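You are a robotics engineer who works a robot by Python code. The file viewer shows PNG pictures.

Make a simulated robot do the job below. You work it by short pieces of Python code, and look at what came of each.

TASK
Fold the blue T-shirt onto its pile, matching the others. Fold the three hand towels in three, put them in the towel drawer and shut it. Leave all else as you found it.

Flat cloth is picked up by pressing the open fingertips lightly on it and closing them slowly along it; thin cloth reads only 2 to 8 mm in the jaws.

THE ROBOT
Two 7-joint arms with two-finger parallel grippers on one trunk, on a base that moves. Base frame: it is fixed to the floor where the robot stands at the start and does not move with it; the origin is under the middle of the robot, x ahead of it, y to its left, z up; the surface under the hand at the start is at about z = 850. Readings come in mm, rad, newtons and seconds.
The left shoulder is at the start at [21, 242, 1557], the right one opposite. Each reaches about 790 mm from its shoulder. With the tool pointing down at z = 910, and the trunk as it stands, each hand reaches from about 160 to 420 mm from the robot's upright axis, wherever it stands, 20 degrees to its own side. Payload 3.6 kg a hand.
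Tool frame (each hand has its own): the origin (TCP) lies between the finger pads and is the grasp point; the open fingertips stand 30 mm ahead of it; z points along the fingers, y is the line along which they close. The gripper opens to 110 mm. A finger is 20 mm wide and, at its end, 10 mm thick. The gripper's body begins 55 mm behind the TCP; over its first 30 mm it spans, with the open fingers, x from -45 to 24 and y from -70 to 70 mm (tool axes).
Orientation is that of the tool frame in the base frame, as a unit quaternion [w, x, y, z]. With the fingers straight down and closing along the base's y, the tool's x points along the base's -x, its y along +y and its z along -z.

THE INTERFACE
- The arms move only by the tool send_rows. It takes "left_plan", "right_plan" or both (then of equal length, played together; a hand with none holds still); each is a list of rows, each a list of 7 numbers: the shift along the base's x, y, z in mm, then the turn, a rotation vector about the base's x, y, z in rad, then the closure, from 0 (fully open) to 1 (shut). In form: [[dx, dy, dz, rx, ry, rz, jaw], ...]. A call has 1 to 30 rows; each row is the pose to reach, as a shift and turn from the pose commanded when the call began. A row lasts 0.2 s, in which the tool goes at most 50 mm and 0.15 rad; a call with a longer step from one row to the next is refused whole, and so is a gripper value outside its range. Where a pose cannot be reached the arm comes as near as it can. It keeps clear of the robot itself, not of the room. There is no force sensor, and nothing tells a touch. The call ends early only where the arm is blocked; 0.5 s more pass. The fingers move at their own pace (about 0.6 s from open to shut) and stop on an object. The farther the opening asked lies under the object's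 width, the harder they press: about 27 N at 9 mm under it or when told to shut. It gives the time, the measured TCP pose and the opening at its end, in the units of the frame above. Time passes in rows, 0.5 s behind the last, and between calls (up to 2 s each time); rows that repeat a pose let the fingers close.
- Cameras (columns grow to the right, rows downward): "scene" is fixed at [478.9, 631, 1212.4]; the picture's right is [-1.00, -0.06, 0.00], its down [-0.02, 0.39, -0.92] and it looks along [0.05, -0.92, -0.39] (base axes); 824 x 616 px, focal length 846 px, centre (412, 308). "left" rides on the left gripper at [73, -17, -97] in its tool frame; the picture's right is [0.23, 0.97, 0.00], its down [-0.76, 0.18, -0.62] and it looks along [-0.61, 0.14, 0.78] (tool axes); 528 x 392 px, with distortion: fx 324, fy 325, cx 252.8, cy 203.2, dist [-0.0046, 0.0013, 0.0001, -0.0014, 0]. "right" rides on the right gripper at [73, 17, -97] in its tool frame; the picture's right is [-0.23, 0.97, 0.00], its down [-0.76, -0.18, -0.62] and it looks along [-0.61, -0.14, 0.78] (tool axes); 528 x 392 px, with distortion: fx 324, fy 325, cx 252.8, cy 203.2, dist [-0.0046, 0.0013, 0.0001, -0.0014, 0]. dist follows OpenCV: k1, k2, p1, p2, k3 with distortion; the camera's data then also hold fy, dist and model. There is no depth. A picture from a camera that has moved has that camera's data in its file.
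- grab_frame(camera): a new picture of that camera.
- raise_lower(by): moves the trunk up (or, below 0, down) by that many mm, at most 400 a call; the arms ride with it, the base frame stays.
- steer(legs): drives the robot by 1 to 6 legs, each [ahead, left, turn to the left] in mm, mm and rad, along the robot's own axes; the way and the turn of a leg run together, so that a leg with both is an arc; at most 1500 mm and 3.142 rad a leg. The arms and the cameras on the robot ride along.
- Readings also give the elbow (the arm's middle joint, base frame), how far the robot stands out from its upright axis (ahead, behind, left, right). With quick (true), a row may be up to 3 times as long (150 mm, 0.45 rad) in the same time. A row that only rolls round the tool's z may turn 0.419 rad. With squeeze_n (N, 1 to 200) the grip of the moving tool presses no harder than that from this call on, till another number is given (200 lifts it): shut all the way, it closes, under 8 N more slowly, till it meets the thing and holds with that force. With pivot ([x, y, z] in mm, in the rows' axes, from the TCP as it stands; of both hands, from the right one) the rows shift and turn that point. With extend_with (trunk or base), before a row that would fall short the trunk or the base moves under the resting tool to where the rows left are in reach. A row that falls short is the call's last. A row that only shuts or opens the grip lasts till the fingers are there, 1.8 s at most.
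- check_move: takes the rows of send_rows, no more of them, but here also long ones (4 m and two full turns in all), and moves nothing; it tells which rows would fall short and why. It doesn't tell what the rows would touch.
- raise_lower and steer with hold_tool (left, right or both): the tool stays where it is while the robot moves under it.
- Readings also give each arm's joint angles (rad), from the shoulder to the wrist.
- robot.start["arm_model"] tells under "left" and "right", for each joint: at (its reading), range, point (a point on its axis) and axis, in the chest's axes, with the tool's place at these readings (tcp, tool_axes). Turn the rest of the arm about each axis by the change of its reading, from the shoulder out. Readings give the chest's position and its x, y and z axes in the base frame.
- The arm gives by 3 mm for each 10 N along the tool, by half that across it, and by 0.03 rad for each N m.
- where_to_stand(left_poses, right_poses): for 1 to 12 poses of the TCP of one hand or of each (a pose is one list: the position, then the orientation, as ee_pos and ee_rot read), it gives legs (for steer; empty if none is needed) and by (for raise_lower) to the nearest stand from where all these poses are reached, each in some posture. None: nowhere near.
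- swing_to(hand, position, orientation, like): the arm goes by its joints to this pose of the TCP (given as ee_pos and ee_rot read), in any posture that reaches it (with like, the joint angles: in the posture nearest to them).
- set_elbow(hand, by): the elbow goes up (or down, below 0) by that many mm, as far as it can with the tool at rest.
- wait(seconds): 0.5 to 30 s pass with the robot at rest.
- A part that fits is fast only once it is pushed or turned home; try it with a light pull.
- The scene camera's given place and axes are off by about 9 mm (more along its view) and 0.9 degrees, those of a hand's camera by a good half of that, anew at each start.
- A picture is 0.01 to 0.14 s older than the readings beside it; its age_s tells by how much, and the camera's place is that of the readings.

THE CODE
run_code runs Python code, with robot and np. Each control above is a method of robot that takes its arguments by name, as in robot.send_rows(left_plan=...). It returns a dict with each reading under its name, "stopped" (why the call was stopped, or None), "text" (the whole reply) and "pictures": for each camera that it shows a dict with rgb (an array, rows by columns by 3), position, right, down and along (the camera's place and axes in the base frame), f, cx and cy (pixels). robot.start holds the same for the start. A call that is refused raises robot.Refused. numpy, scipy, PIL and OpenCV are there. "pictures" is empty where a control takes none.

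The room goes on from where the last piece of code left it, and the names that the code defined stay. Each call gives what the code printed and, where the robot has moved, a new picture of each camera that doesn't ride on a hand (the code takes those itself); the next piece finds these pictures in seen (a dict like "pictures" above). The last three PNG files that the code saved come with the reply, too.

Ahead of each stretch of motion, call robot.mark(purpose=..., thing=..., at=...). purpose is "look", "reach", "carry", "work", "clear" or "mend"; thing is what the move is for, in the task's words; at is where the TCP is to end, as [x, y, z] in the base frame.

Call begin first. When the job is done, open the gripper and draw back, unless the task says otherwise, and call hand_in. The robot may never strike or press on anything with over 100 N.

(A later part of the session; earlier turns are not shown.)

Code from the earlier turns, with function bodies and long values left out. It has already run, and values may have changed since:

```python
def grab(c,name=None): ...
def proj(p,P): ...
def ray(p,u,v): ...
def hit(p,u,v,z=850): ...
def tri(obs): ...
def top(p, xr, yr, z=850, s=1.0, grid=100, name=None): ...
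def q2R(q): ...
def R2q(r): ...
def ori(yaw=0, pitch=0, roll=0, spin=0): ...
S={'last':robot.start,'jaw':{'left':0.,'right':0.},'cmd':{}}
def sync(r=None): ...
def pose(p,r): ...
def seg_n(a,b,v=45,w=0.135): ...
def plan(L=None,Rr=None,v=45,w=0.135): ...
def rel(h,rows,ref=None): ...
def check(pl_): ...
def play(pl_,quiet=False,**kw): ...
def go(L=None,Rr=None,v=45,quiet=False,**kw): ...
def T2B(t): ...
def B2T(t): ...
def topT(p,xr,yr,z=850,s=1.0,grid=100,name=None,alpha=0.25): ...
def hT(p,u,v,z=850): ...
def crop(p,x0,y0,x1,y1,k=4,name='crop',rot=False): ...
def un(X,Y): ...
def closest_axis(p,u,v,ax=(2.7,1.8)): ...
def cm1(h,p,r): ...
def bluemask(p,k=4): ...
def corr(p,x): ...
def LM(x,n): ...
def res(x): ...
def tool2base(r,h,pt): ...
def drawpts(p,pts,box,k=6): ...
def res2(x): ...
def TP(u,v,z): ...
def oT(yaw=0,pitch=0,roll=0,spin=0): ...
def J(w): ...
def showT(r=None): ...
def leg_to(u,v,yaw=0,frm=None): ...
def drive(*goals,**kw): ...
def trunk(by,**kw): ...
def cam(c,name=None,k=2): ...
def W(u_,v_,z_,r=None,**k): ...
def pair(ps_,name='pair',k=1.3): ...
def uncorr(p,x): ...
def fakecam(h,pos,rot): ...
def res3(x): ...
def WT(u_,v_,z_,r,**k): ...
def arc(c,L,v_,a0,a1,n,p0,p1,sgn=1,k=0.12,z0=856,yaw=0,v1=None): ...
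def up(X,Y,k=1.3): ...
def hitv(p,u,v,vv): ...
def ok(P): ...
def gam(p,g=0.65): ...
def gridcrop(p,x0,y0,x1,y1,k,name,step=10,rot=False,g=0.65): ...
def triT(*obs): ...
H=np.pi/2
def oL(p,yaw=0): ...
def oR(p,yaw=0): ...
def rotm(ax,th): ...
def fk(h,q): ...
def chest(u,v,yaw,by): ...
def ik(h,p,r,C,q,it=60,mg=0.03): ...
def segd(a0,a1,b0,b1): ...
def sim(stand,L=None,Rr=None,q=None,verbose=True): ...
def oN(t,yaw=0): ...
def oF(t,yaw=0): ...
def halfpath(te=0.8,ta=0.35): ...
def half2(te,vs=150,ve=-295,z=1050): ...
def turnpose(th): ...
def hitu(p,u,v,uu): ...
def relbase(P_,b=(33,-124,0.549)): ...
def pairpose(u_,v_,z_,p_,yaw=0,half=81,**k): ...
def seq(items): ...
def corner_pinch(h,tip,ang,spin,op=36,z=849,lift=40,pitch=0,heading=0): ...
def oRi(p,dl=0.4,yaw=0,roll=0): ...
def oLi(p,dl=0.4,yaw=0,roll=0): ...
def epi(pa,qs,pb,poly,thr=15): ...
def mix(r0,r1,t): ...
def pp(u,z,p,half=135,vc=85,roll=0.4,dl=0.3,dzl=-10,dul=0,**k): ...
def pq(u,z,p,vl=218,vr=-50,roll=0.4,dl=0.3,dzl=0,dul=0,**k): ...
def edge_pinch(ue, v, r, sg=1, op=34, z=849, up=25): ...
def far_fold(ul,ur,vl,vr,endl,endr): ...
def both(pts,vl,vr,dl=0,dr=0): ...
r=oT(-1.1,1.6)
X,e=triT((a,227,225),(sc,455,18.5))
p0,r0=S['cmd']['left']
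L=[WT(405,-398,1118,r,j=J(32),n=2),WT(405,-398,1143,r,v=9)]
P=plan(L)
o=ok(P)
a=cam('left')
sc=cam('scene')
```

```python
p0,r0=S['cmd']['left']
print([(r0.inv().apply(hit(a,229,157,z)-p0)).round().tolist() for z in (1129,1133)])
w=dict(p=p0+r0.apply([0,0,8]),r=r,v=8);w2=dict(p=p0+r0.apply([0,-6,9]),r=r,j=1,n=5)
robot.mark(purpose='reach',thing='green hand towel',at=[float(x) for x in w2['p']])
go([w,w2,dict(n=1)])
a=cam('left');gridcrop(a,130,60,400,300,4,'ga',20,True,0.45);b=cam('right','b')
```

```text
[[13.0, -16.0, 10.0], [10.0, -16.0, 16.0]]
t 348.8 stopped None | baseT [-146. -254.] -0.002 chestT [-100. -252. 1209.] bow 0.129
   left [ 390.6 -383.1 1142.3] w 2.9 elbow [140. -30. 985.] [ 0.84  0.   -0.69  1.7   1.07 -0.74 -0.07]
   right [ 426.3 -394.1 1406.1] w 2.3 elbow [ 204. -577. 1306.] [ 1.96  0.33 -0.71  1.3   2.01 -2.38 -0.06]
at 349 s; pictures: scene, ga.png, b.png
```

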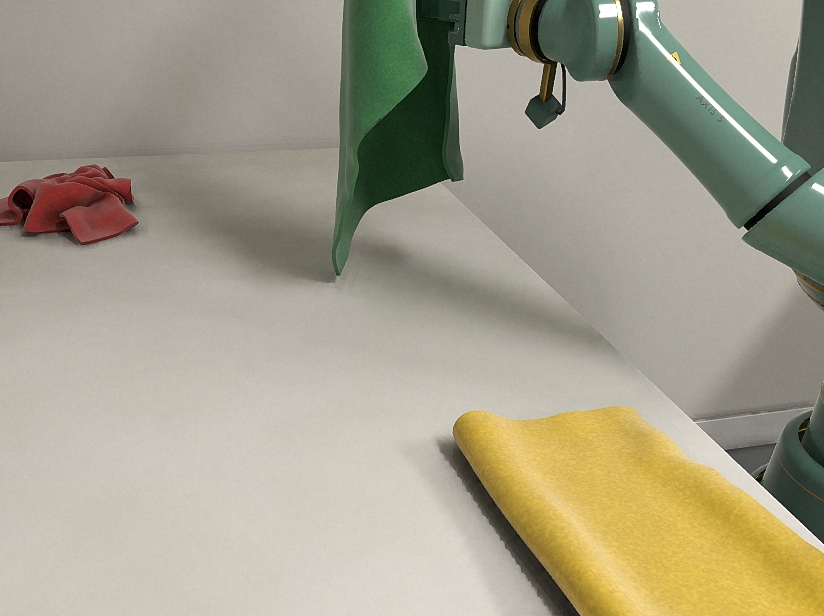

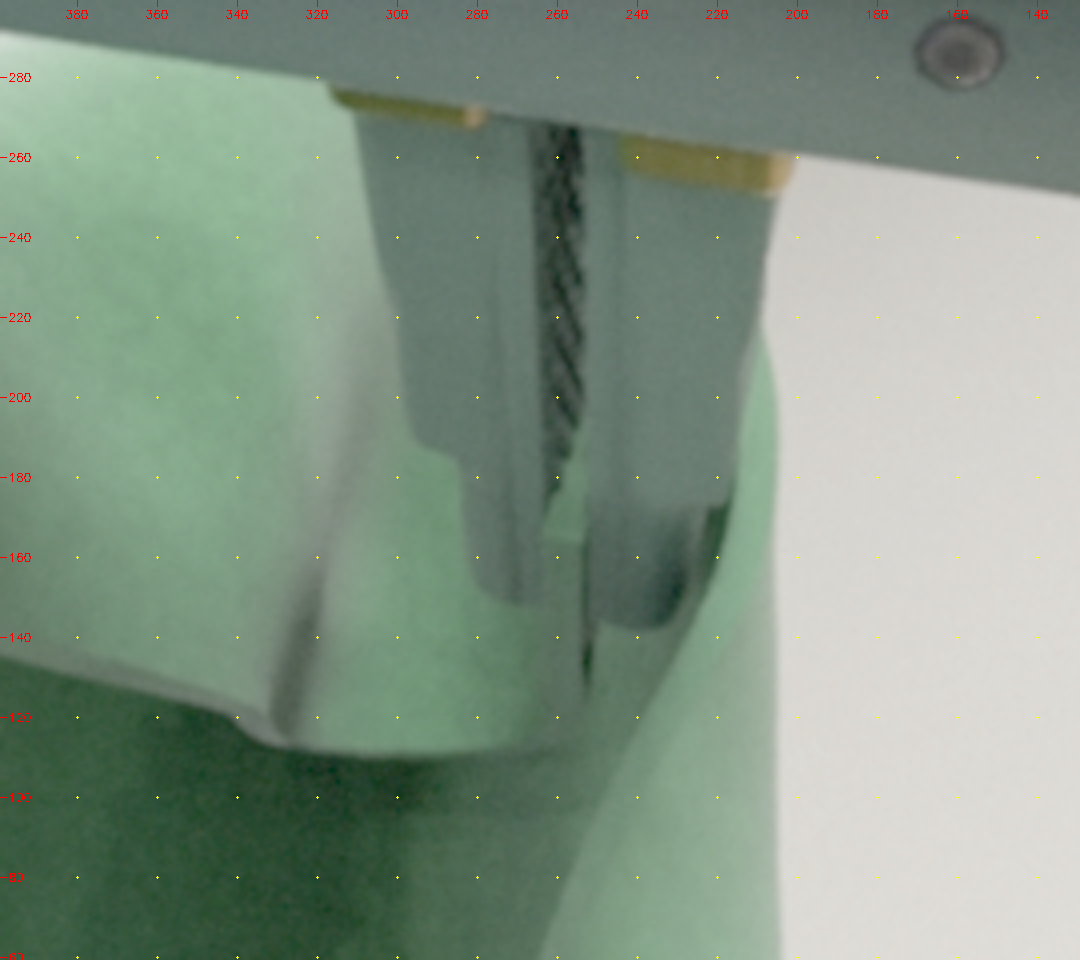

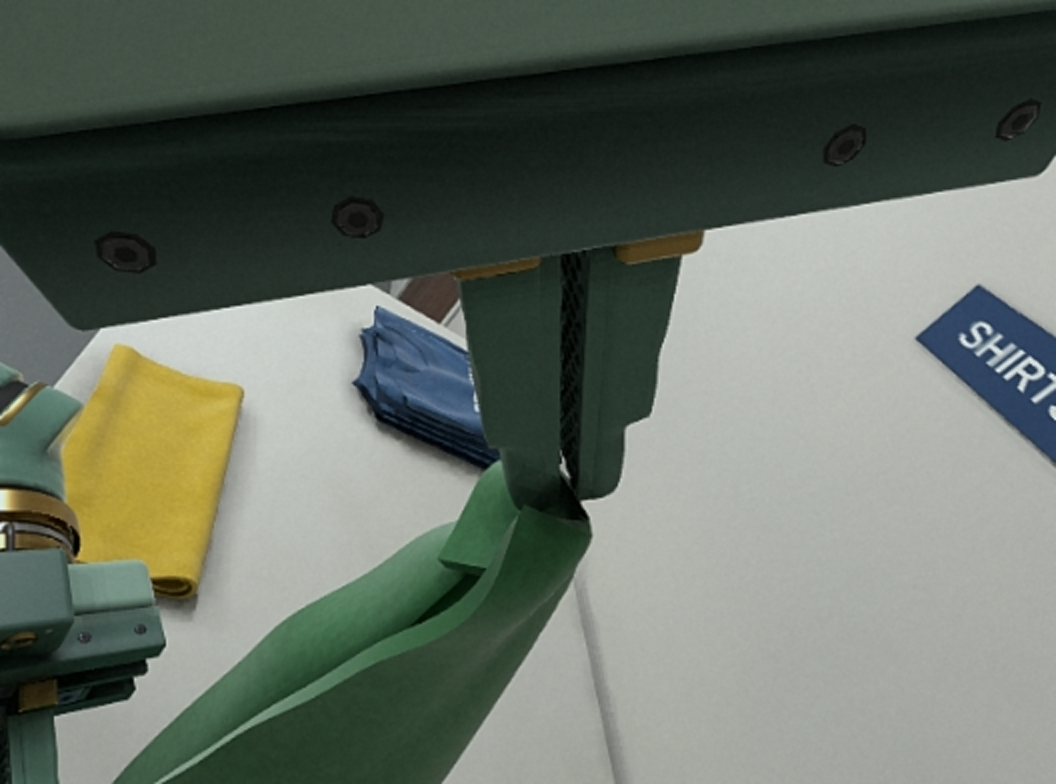

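```python
l0=S['cmd']['left'][1];rl1=oL(0.95);rr0=S['cmd']['right'][1];rr1=oT(0,0.85,0.3,H)
L=[];Rr=[]
for t,an,ul in ((0.2,0.3,405),(0.5,0.8,440),(0.8,1.25,475),(1.0,H,500)):
    zr=1385-5*t;L.append(WT(ul,-385+(240+10*t)*np.sin(an),zr-(240+10*t)*np.cos(an),mix(l0,rl1,t)));Rr.append(WT(445+52*t,-385,zr,mix(rr0,rr1,t)))
P=plan(L,Rr,v=32);o=ok(P);print(o,len(P['left']))
if o[0]:
    robot.mark(purpose='work',thing='green hand towel',at=[float(x) for x in L[-1]['p']])
    play(P)
a=cam('left','a');b=cam('right','b')
```

```text
(True, 'every row is in reach') 14
t 353.7 stopped None | baseT [-146. -254.] -0.002 chestT [-100. -252. 1210.] bow 0.128
   left [ 475.6 -135.9 1397.7] w 2.9 elbow [ 210.   44. 1311.] [ 1.98  0.25 -0.93  1.27  1.57 -2.15 -0.08]
   right [ 476.2 -394.7 1398.4] w 2.3 elbow [ 216. -561. 1282.] [ 1.87  0.27 -0.61  1.22  1.67 -2.15 -0.3 ]
at 354 s; pictures: scene, a.png, b.png
```

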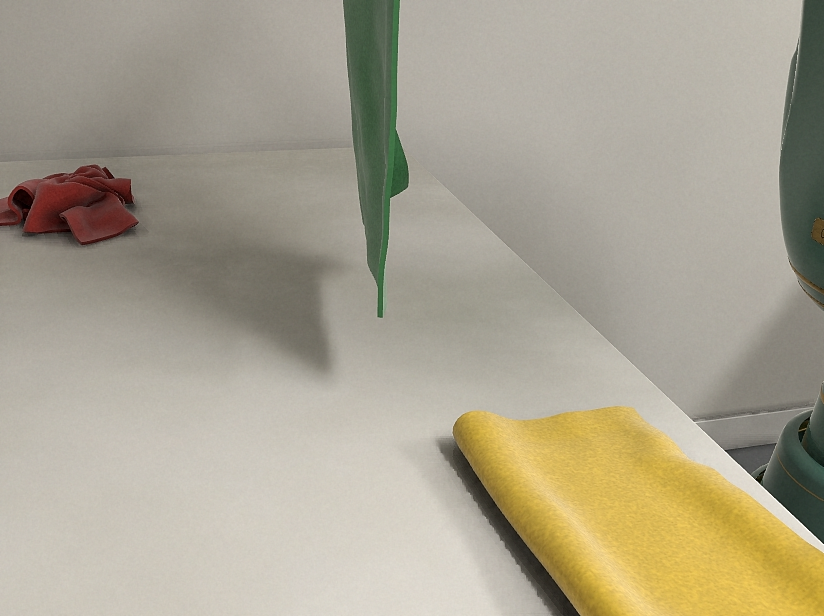

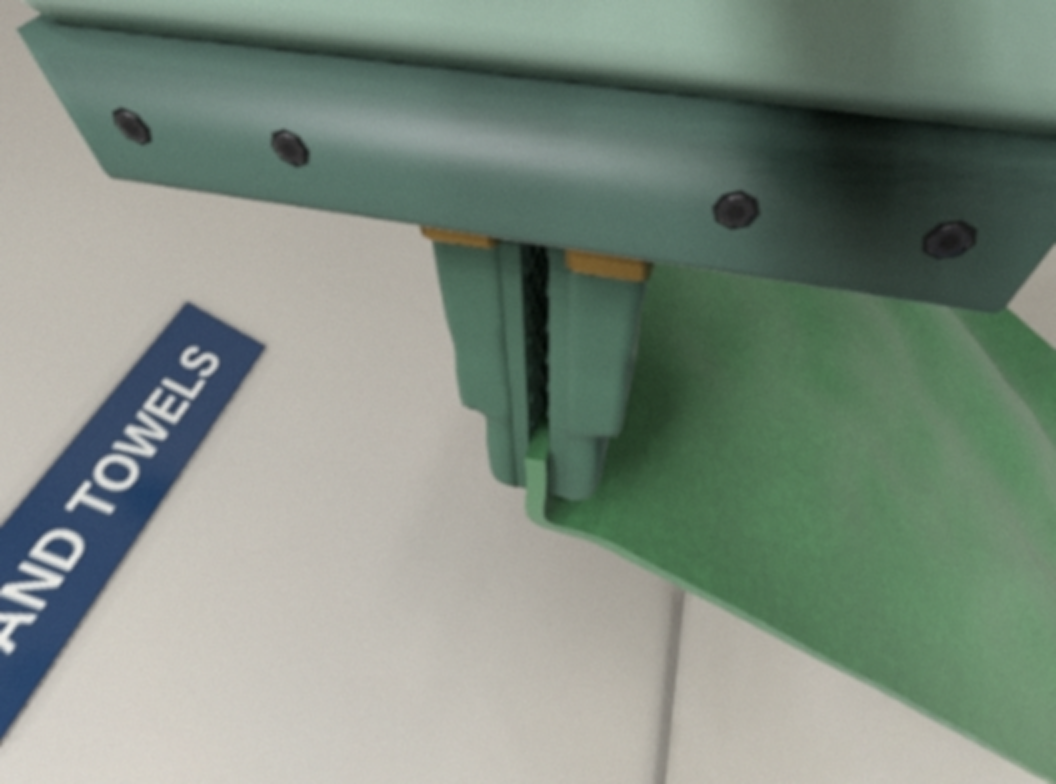

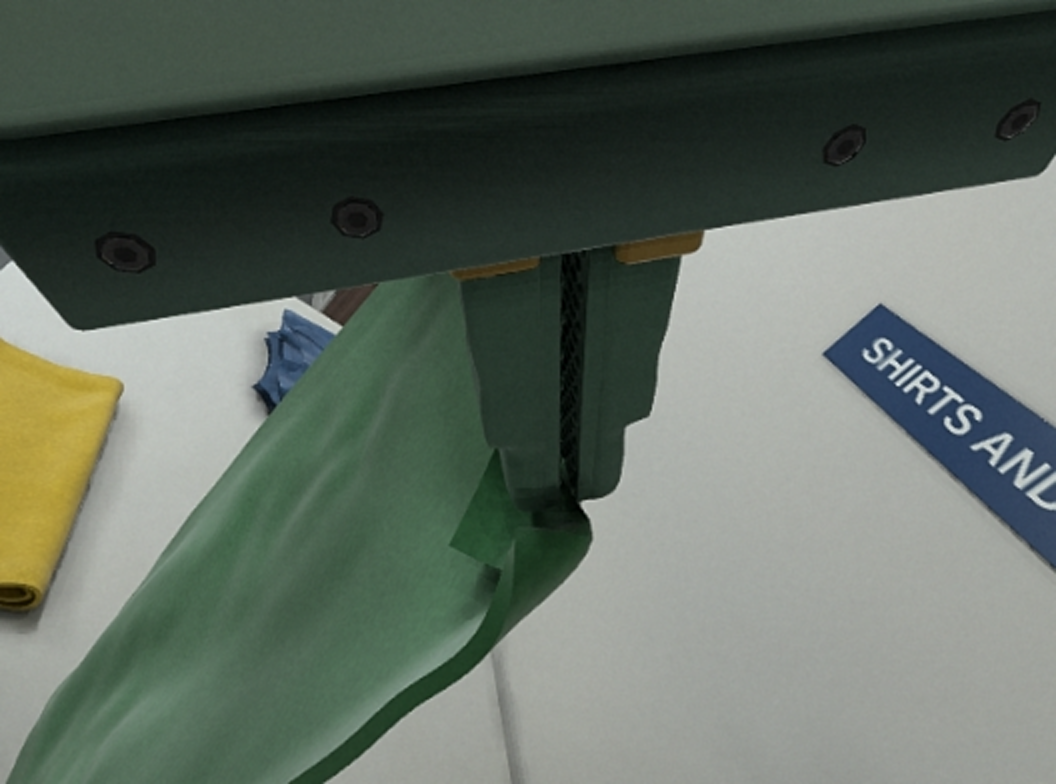

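```python
sc=cam('scene');gridcrop(sc,300,0,460,330,3,'gs',20,g=0.6);a=cam('left','a');b=cam('right','b')
print(hitv(sc,381,317,-120),hitv(sc,407,187,-410),hitv(sc,352,140,-380))
```

```text
[ 518. -120.  941.] [ 426. -410.  958.] [ 491. -380. 1019.]
at 357 s; pictures: gs.png, a.png, b.png
```

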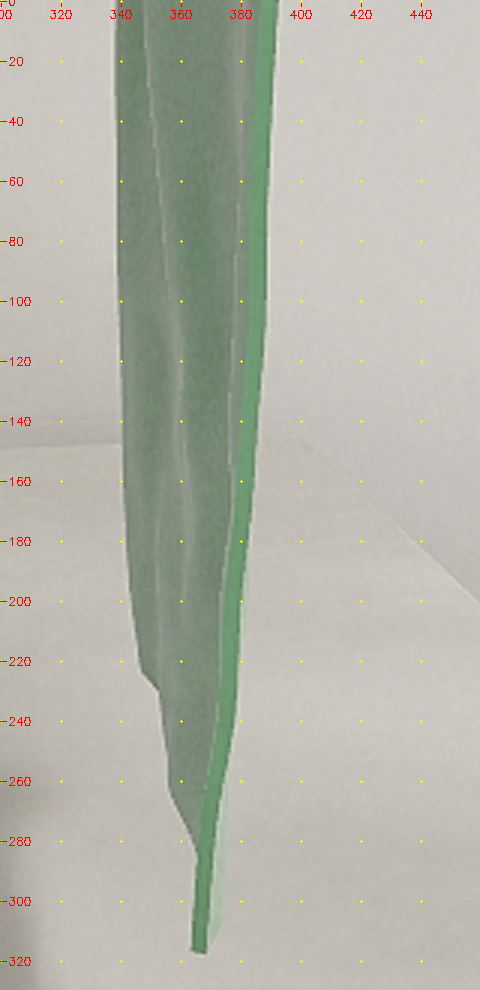

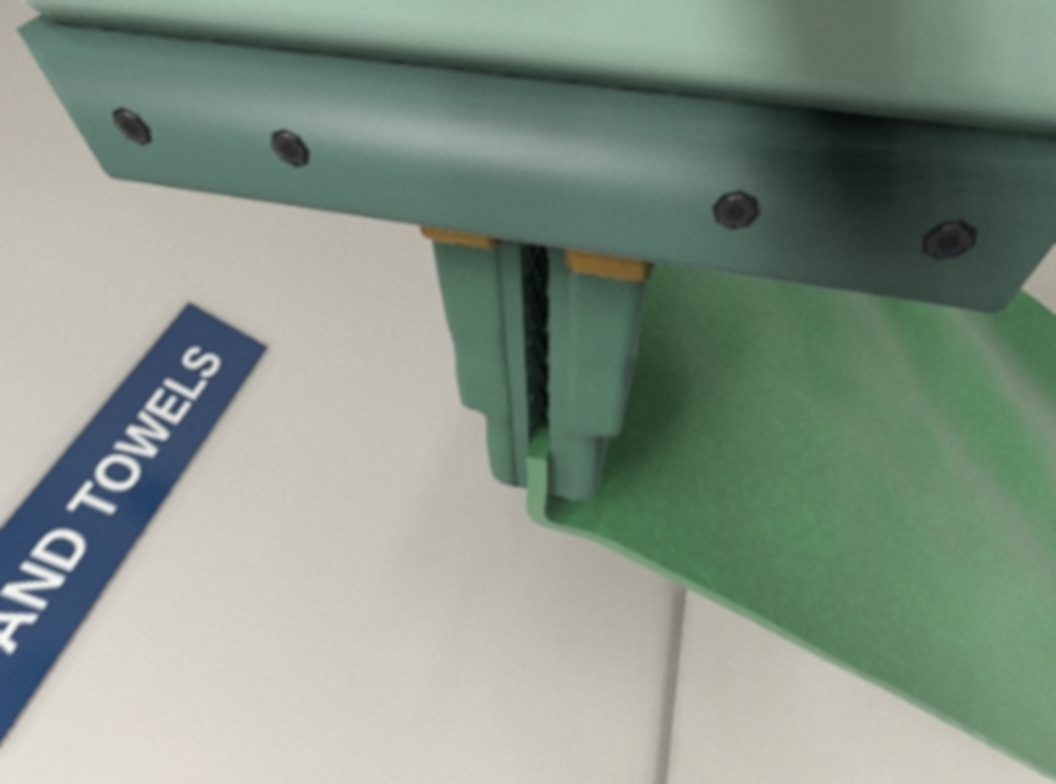

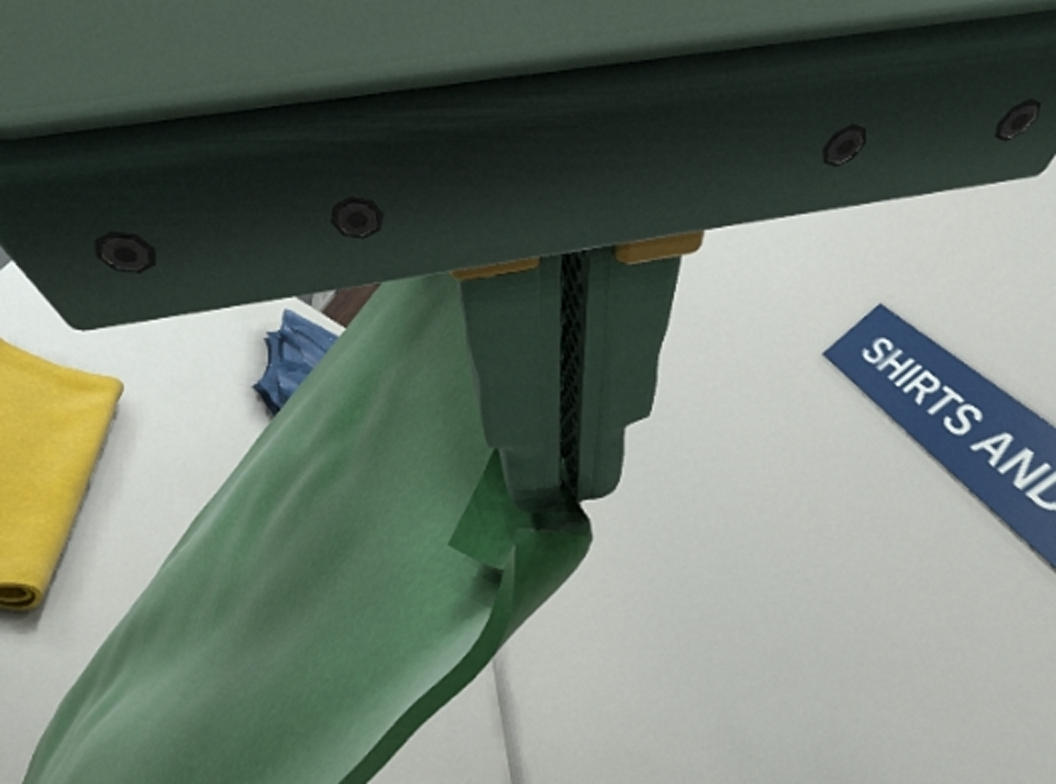

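```python
print(hitv(sc,347,222,-410))
robot.mark(purpose='carry',thing='green hand towel',at=[float(x) for x in TP(630,-135,1380)])
drive((-15,-256,0))
def pg(u,z,p,vl=-134,vr=-388,roll=0.3,dzl=8,dul=0,**k):
    return WT(u+dul,vl,z+dzl,oL(p),**k),WT(u,vr,z,oT(0,p,roll,H),**k)
path=[pg(680,1340,0.85,v=20),pg(655,1303,0.8,v=18),pg(595,1250,0.75,v=28),pg(500,1163,0.6,v=35),pg(410,1083,0.35,v=35),pg(340,1012,0.1,v=30)]
P=plan([x[0] for x in path],[x[1] for x in path]);o=ok(P);print(o,len(P['left']))
if o[0]:
    robot.mark(purpose='work',thing='green hand towel',at=[float(x) for x in path[-1][0]['p']])
    play(P)
a=cam('left','a'); b=cam('right','b')
```

```text
[ 493. -410.  923.]
t 359.2 stopped None | baseT [ -15. -256.] 0.0 chestT [  31. -254. 1210.] bow 0.129
   left [ 606.2 -136.  1397. ] w 2.9 elbow [ 339.   44. 1310.] [ 1.98  0.25 -0.93  1.28  1.57 -2.14 -0.08]
   right [ 607.3 -394.7 1398.4] w 2.3 elbow [ 347. -561. 1282.] [ 1.87  0.27 -0.61  1.22  1.67 -2.15 -0.3 ]
(True, 'every row is in reach') 22
t 364.2 stopped None | baseT [ -16. -256.] 0.0 chestT [  29. -254. 1211.] bow 0.128
   left [ 335.9 -133.9 1050.3] w 2.9 elbow [ 315.  153. 1199.] [ 1.64  0.64 -1.4   2.31  2.26 -2.13  0.82]
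   right [ 335.5 -396.8 1040.6] w 2.3 elbow [ 253. -712. 1109.] [ 1.17  0.84 -0.92  2.4   2.13 -2.05  0.53]
at 365 s; pictures: scene, a.png, b.png
```

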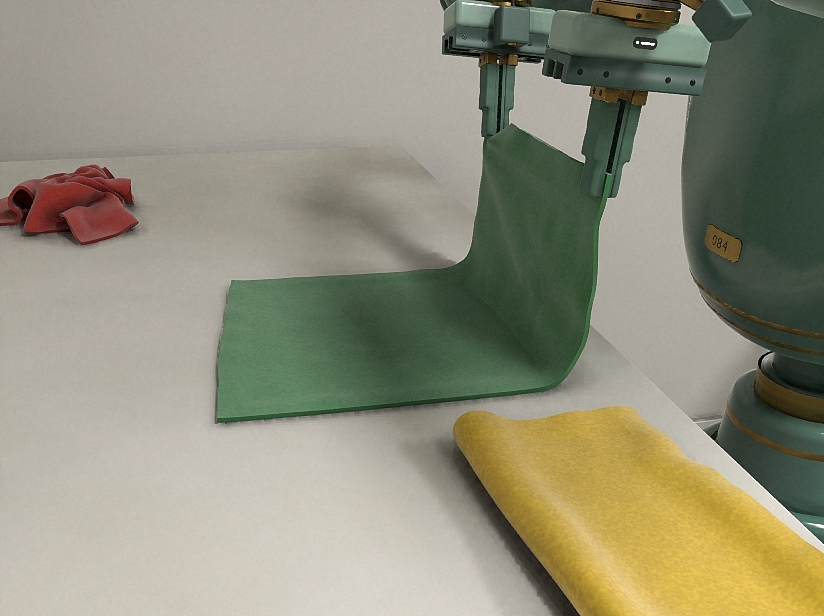

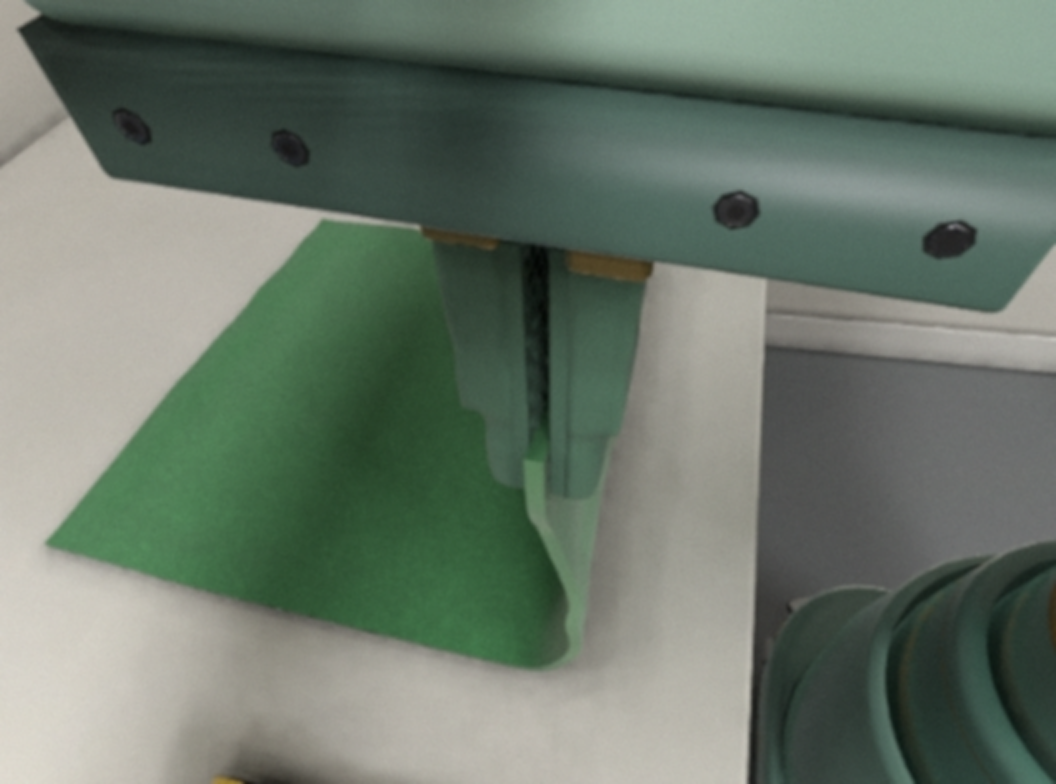

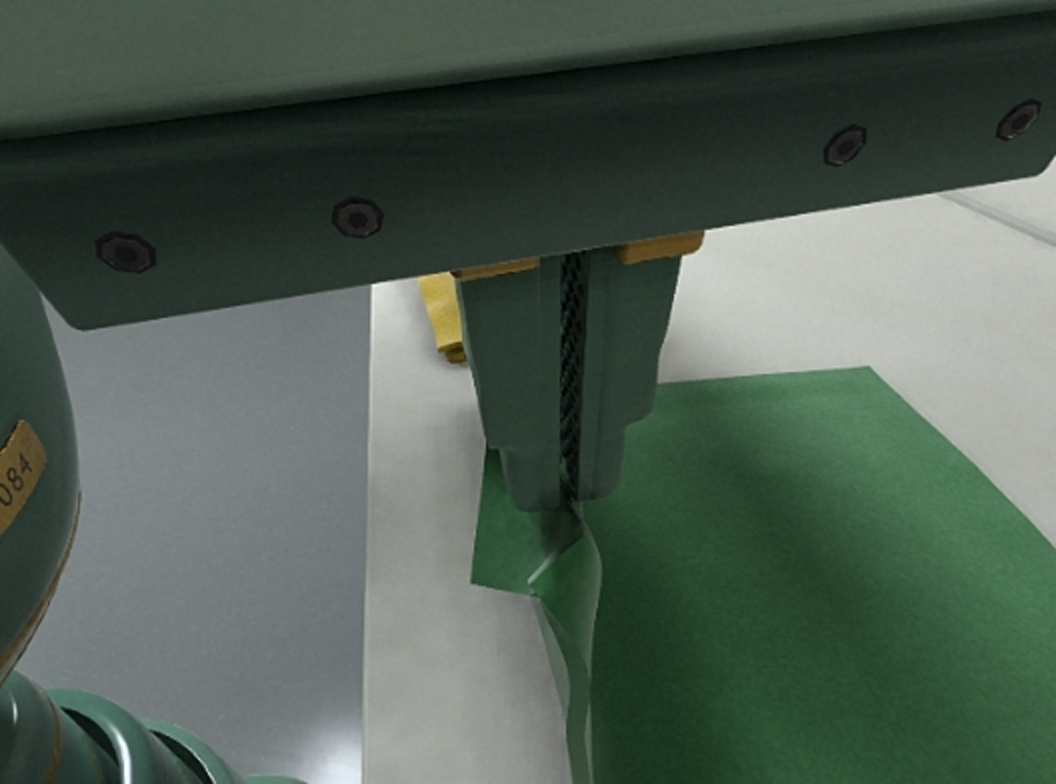

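```python
sc=cam('scene')
print('far left',hT(a,*un(46,542),854),hT(b,*un(869,366),854),hT(sc,217,419,854),'far right',hT(a,*un(322,220),854),hT(sc,232,281,854))
print('left edge',hT(a,*un(300,612),854),hT(a,*un(520,666),856),hT(sc,400,403,854),hT(sc,530,390,854),'right edge',hT(sc,350,274,854),hT(sc,430,269,854))
print('left edge up',[hitv(sc,*q,-128).tolist() for q in [(530,390),(557,383),(578,360),(592,310),(597,240),(606,195),(610,175)]])
print('right edge up',[hitv(sc,*q,-418).tolist() for q in [(430,269),(455,265),(468,255),(475,220),(483,160),(484,138)]])
topT(sc,(280,700),(-480,-60),854,2,50,'top');
```

```text
far left [ 631.3 -135.7  854. ] [ 650.6 -139.1  854. ] [ 647.4 -144.5  854. ] far right [ 602.8 -417.3  854. ] [ 619.6 -439.9  854. ]
left edge [ 473.6 -129.4  854. ] [ 363.1 -127.1  856. ] [ 499.2 -134.7  854. ] [ 386.1 -130.   854. ] right edge [ 487.6 -430.6  854. ] [ 394.5 -424.8  854. ]
left edge up [[387.0, -128.0, 855.0], [363.0, -128.0, 859.0], [345.0, -128.0, 879.0], [337.0, -128.0, 925.0], [338.0, -128.0, 986.0], [335.0, -128.0, 1023.0], [333.0, -128.0, 1039.0]]
right edge up [[396.0, -418.0, 857.0], [366.0, -418.0, 859.0], [351.0, -418.0, 870.0], [344.0, -418.0, 912.0], [337.0, -418.0, 981.0], [337.0, -418.0, 1006.0]]
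at 365 s; pictures: top.png
```

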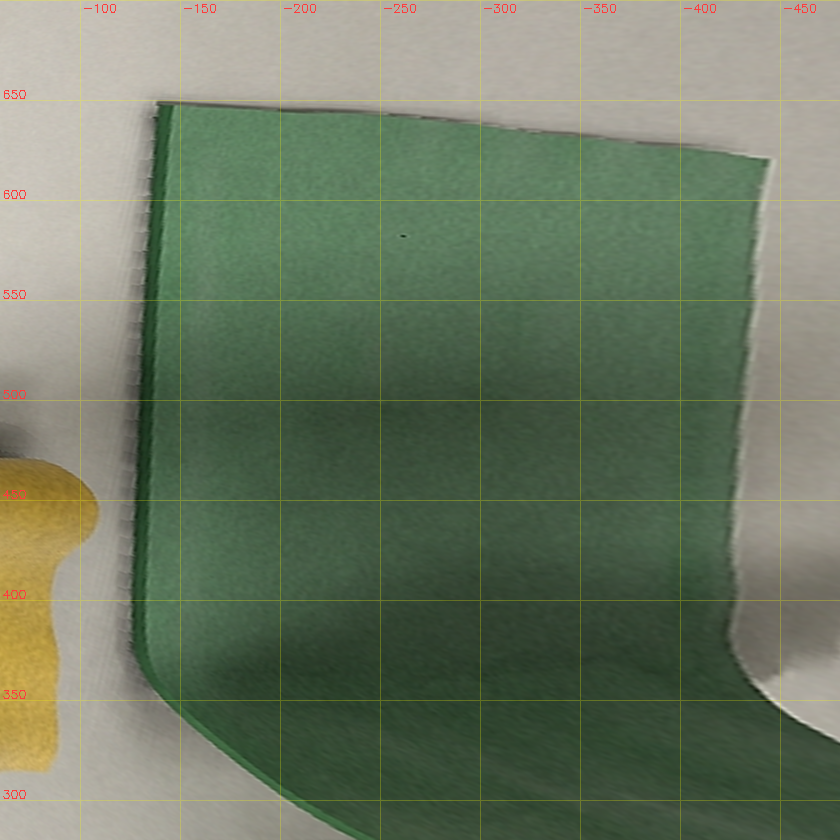

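```python
Lw=[(335,-135,1000,-0.08),(338,-136,983,-0.25),(385,-139,970,-0.45),(428,-142,932,-0.65),(458,-145,876,-0.78)]
Rw=[(313,-388,975,-0.1),(307,-388,946,-0.25),(335,-390,936,-0.45),(370,-393,914,-0.62),(396,-396,884,-0.75)]
L=[WT(u_,v_,z_,oL(p_,-0.05),v=24) for u_,v_,z_,p_ in Lw];Rr=[WT(u_,v_,z_,oT(-0.05,p_,0.3,H),v=24) for u_,v_,z_,p_ in Rw]
P=plan(L,Rr);o=ok(P);print(o,len(P['left']))
if o[0]:
    robot.mark(purpose='work',thing='green hand towel',at=[float(x) for x in L[-1]['p']])
    play(P)
a=cam('left','a'); b=cam('right','b')
```

```text
(True, 'every row is in reach') 13
  off left [-3.   0.5  0.7] 0.007
t 369.1 stopped None | baseT [ -16. -256.] 0.0 chestT [  30. -254. 1209.] bow 0.129
   left [ 476.3 -144.7  898. ] w 2.9 elbow [ 338.  -96. 1121.] [ 1.39 -0.18 -1.31  0.12  2.69 -2.84 -0.02]
   right [ 414.4 -406.1  905.1] w 2.3 elbow [ 297. -631. 1069.] [ 1.15  0.53 -1.2   1.3   2.68 -2.28  0.19]
at 370 s; pictures: scene, a.png, b.png
```

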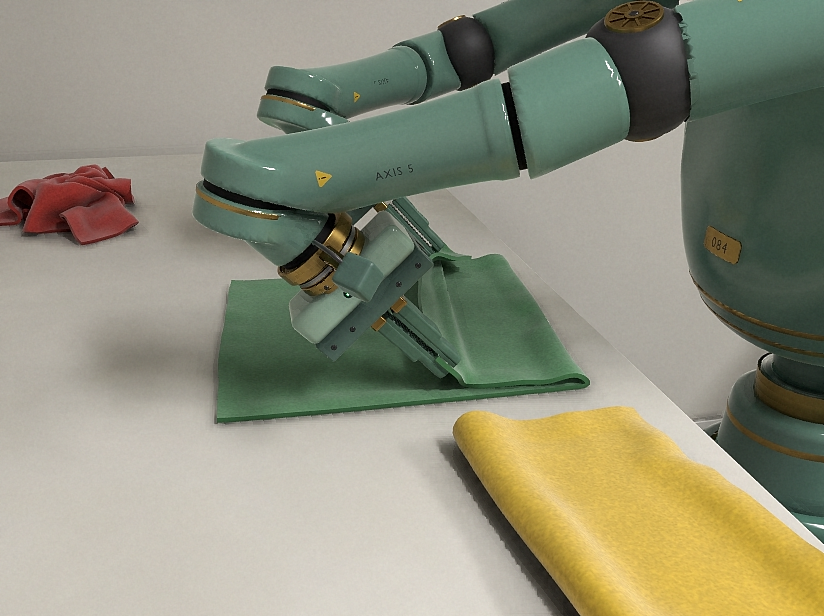

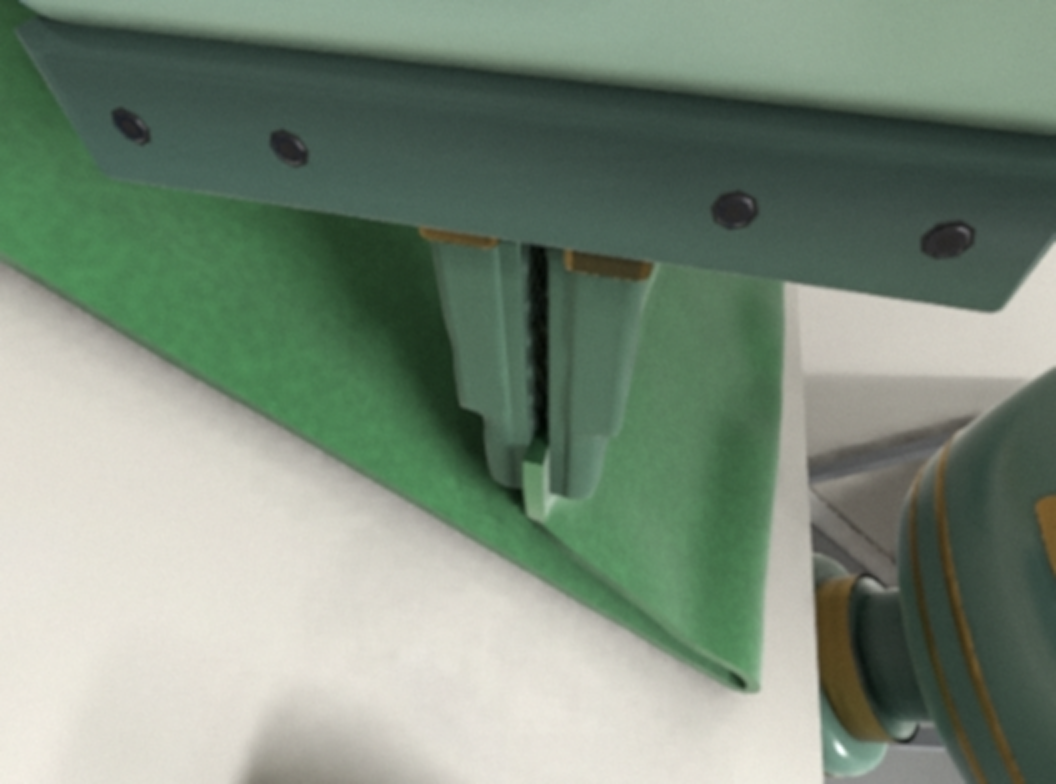

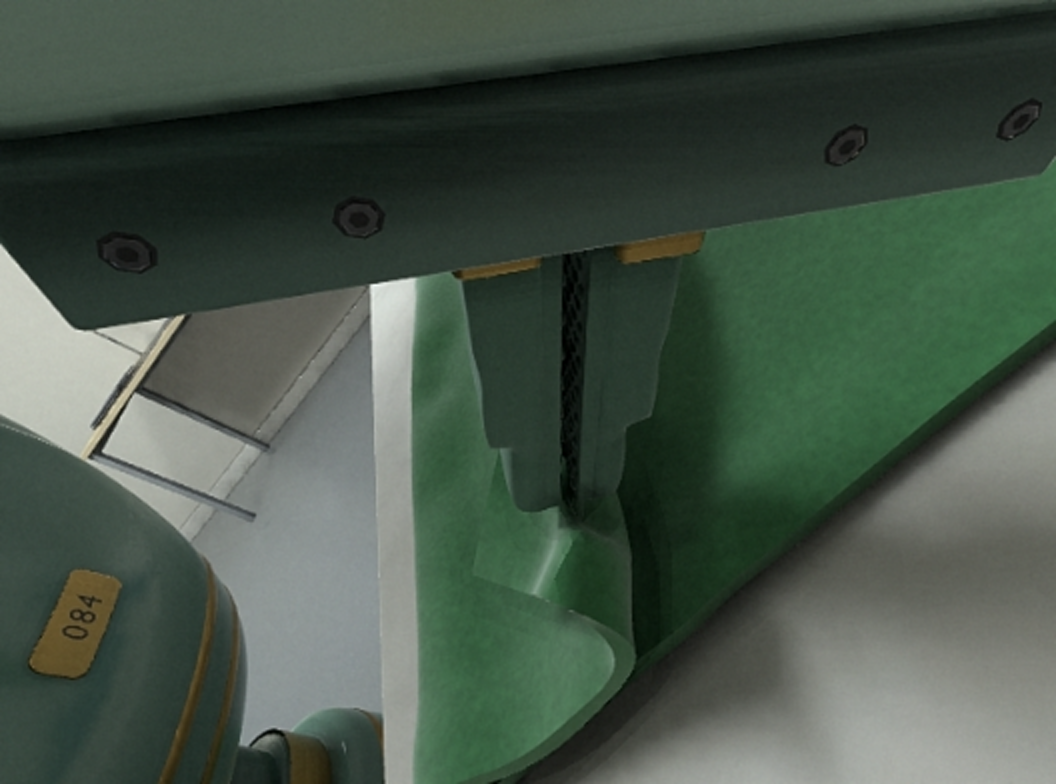

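```python
sc=cam('scene')
print('left: fold',hT(a,*un(760,688),860),hT(a,*un(783,300),860),'table edge',hT(a,*un(818,688),850),hT(sc,589,381,860))
print('right: fold',hT(b,*un(416,770),860),hT(b,*un(412,400),860),'table edge',hT(b,*un(385,770),850),hT(sc,503,257,862))
gridcrop(sc,380,220,600,400,5,'gs',20,g=0.55);
```

```text
left: fold [ 327.2 -127.   860. ] [ 305.9 -325.2  860. ] table edge [ 266.5 -143.4  850. ] [ 335.4 -122.9  860. ]
right: fold [ 301.  -407.8  860. ] [ 319.5 -239.6  860. ] table edge [ 272.9 -390.4  850. ] [ 305.9 -422.9  862. ]
at 370 s; pictures: gs.png
```

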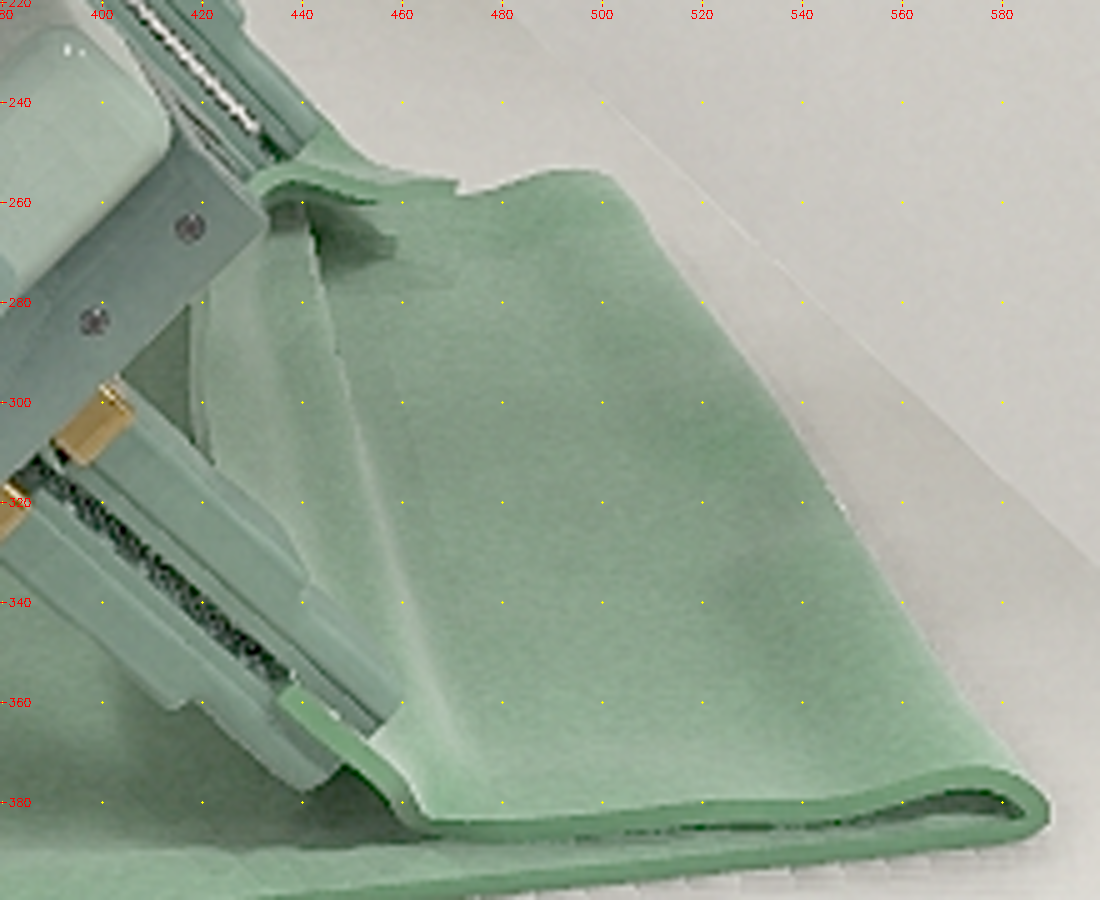

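```python
L=[WT(456,-145,876,oL(-0.76,-0.05),n=2),WT(459,-145,880,oL(-0.72,-0.05),j=J(16),n=3),WT(492,-147,908,oL(-0.5,-0.05),j=J(24),v=20),WT(550,-160,970,oL(-0.15,-0.07),j=J(34))]
Rr=[WT(412,-397,886,oT(-0.05,-0.7,0.3,H),n=2),WT(420,-397,888,oT(-0.05,-0.68,0.3,H),j=J(14),n=3),WT(465,-402,905,oT(-0.05,-0.5,0.25,H),j=J(24),v=20),WT(525,-410,970,oR(-0.15,-0.07),j=J(34))]
P=plan(L,Rr);o=ok(P);print(o)
if o[0]:
    robot.mark(purpose='clear',thing='green hand towel',at=[float(x) for x in Rr[-1]['p']])
    play(P)
a=cam('left','a'); b=cam('right','b')
```

```text
(True, 'every row is in reach')
t 372.5 stopped None | baseT [ -16. -256.] 0.0 chestT [  30. -254. 1210.] bow 0.129
   left [ 553.3 -160.8 1000.2] w 34.0 elbow [ 355.   15. 1146.] [ 1.46  0.17 -1.15  1.02  2.16 -2.38  0.04]
   right [ 528.4 -410.6 1000.6] w 34.4 elbow [ 338. -598. 1141.] [ 1.44  0.42 -1.18  1.3   2.26 -2.37  0.22]
at 372 s; pictures: scene, a.png, b.png
```

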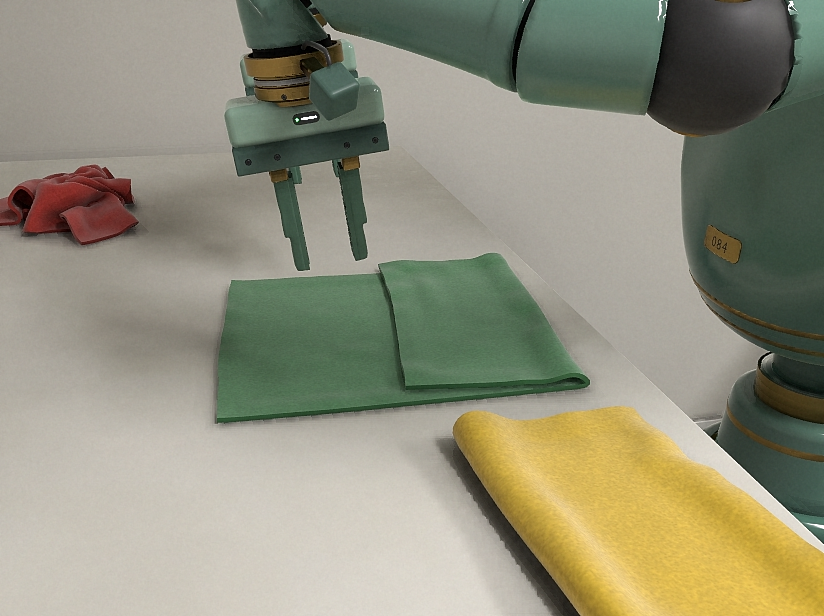

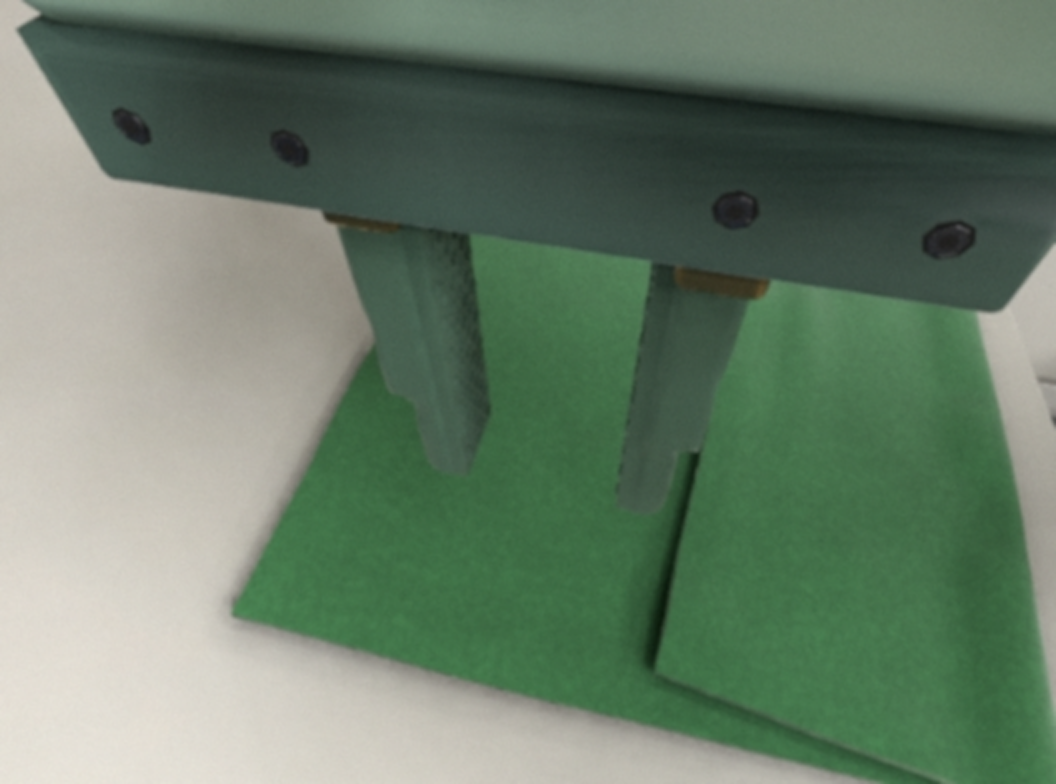

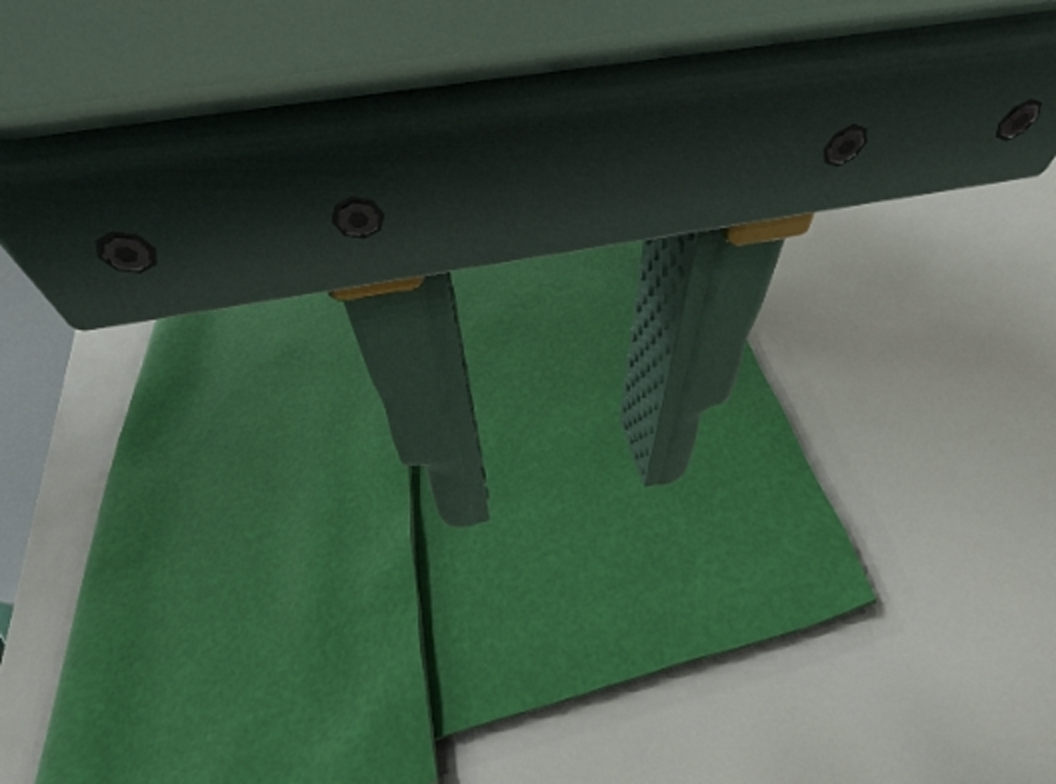

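```python
sc=cam('scene')
print('L far corner',hT(a,*un(233,611),855),hT(a,*un(375,345),855),'flap corner',hT(a,*un(656,671),860),hT(a,*un(699,452),860),'bottom edge',hT(a,*un(640,722),854),'flap side',hT(a,*un(940,782),860),'fold',hT(a,*un(1040,660),862))
print('R far corner',hT(b,*un(877,599),855),hT(b,*un(748,342),855),'flap edge',hT(b,*un(436,770),862),hT(b,*un(411,470),860),'bottom edge',hT(b,*un(445,738),854),'fold',hT(b,*un(42,780),862))
print('S far',hT(sc,217,418,855),hT(sc,232,281,855),'flap corners',hT(sc,405,386,860),hT(sc,379,263,862),'fold',hT(sc,589,381,860),hT(sc,502,256,862))
topT(sc,(260,700),(-500,-60),858,2,50,'top');
```

```text
L far corner [ 641.5 -139.2  855. ] [ 632.  -269.3  855. ] flap corner [ 486.9 -148.4  860. ] [ 472.6 -246.5  860. ] bottom edge [ 490.1 -131.7  854. ] flap side [ 382.  -131.7  860. ] fold [ 330.5 -183.   862. ]
R far corner [ 621.1 -435.8  855. ] [ 635.4 -309.4  855. ] flap edge [ 452.8 -438.2  862. ] [ 464.2 -318.3  860. ] bottom edge [ 455.9 -428.   854. ] fold [ 308.6 -394.7  862. ]
S far [ 647.4 -144.4  855. ] [ 619.6 -437.4  855. ] flap corners [ 490.9 -151.3  860. ] [ 452.4 -437.   862. ] fold [ 335.4 -122.9  860. ] [ 305.9 -426.5  862. ]
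at 372 s; pictures: top.png
```

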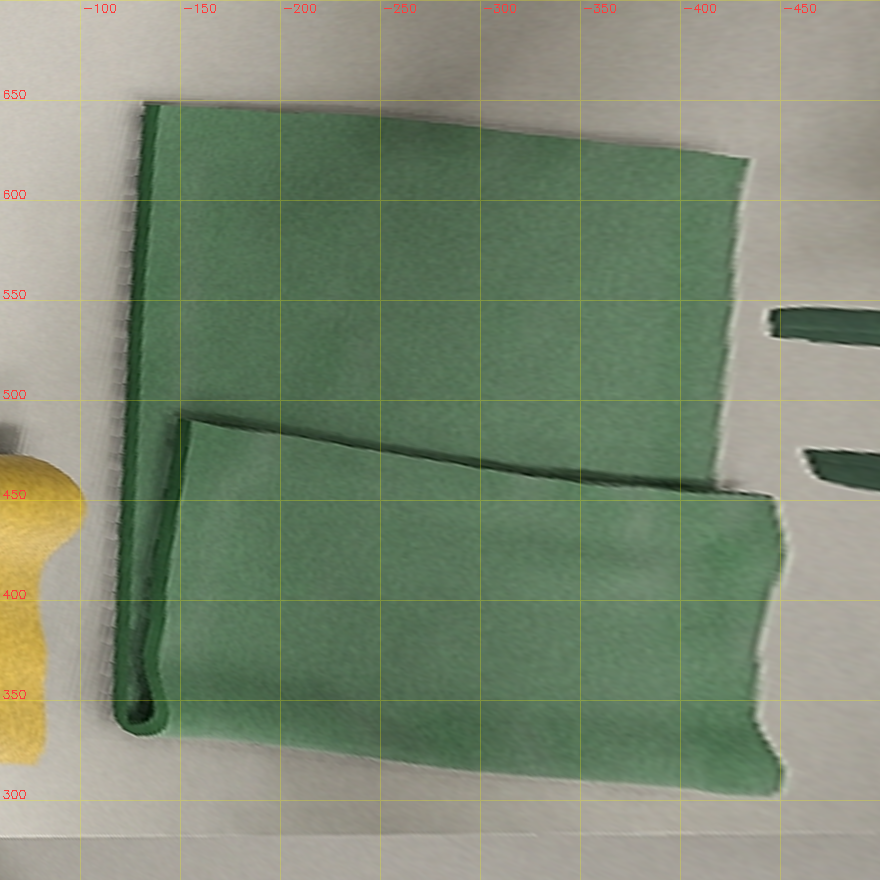

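```python
yw=-0.07
Lp=edge_pinch(642,-165,oL(0,yw));Rp=edge_pinch(623,-412,oR(0,yw))
Lp[0]['v']=40;Rp[0]['v']=40
Lq=[WT(601,-163,880,oL(0.1,yw),v=20)];Rq=[WT(582,-410,880,oR(0.1,yw),v=20)]
P=plan(Lp+Lq,Rp+Rq);o=ok(P);print(o,len(P['left']))
if o[0]:
    robot.mark(purpose='reach',thing='green hand towel',at=[float(x) for x in Rp[2]['p']])
    play(P)
a=cam('left','a'); b=cam('right','b')
```

```text
(True, 'every row is in reach') 16
t 376.1 stopped None | baseT [ -16. -256.] 0.0 chestT [  30. -254. 1210.] bow 0.129
   left [ 596.6 -161.9  909.5] w 5.9 elbow [ 340.    6. 1094.] [ 1.28  0.14 -1.09  0.96  1.55 -1.9  -0.33]
   right [ 578.  -409.3  910.5] w 5.2 elbow [ 323. -575. 1079.] [ 1.21  0.34 -1.05  1.21  1.6  -1.99 -0.14]
at 377 s; pictures: scene, a.png, b.png
```

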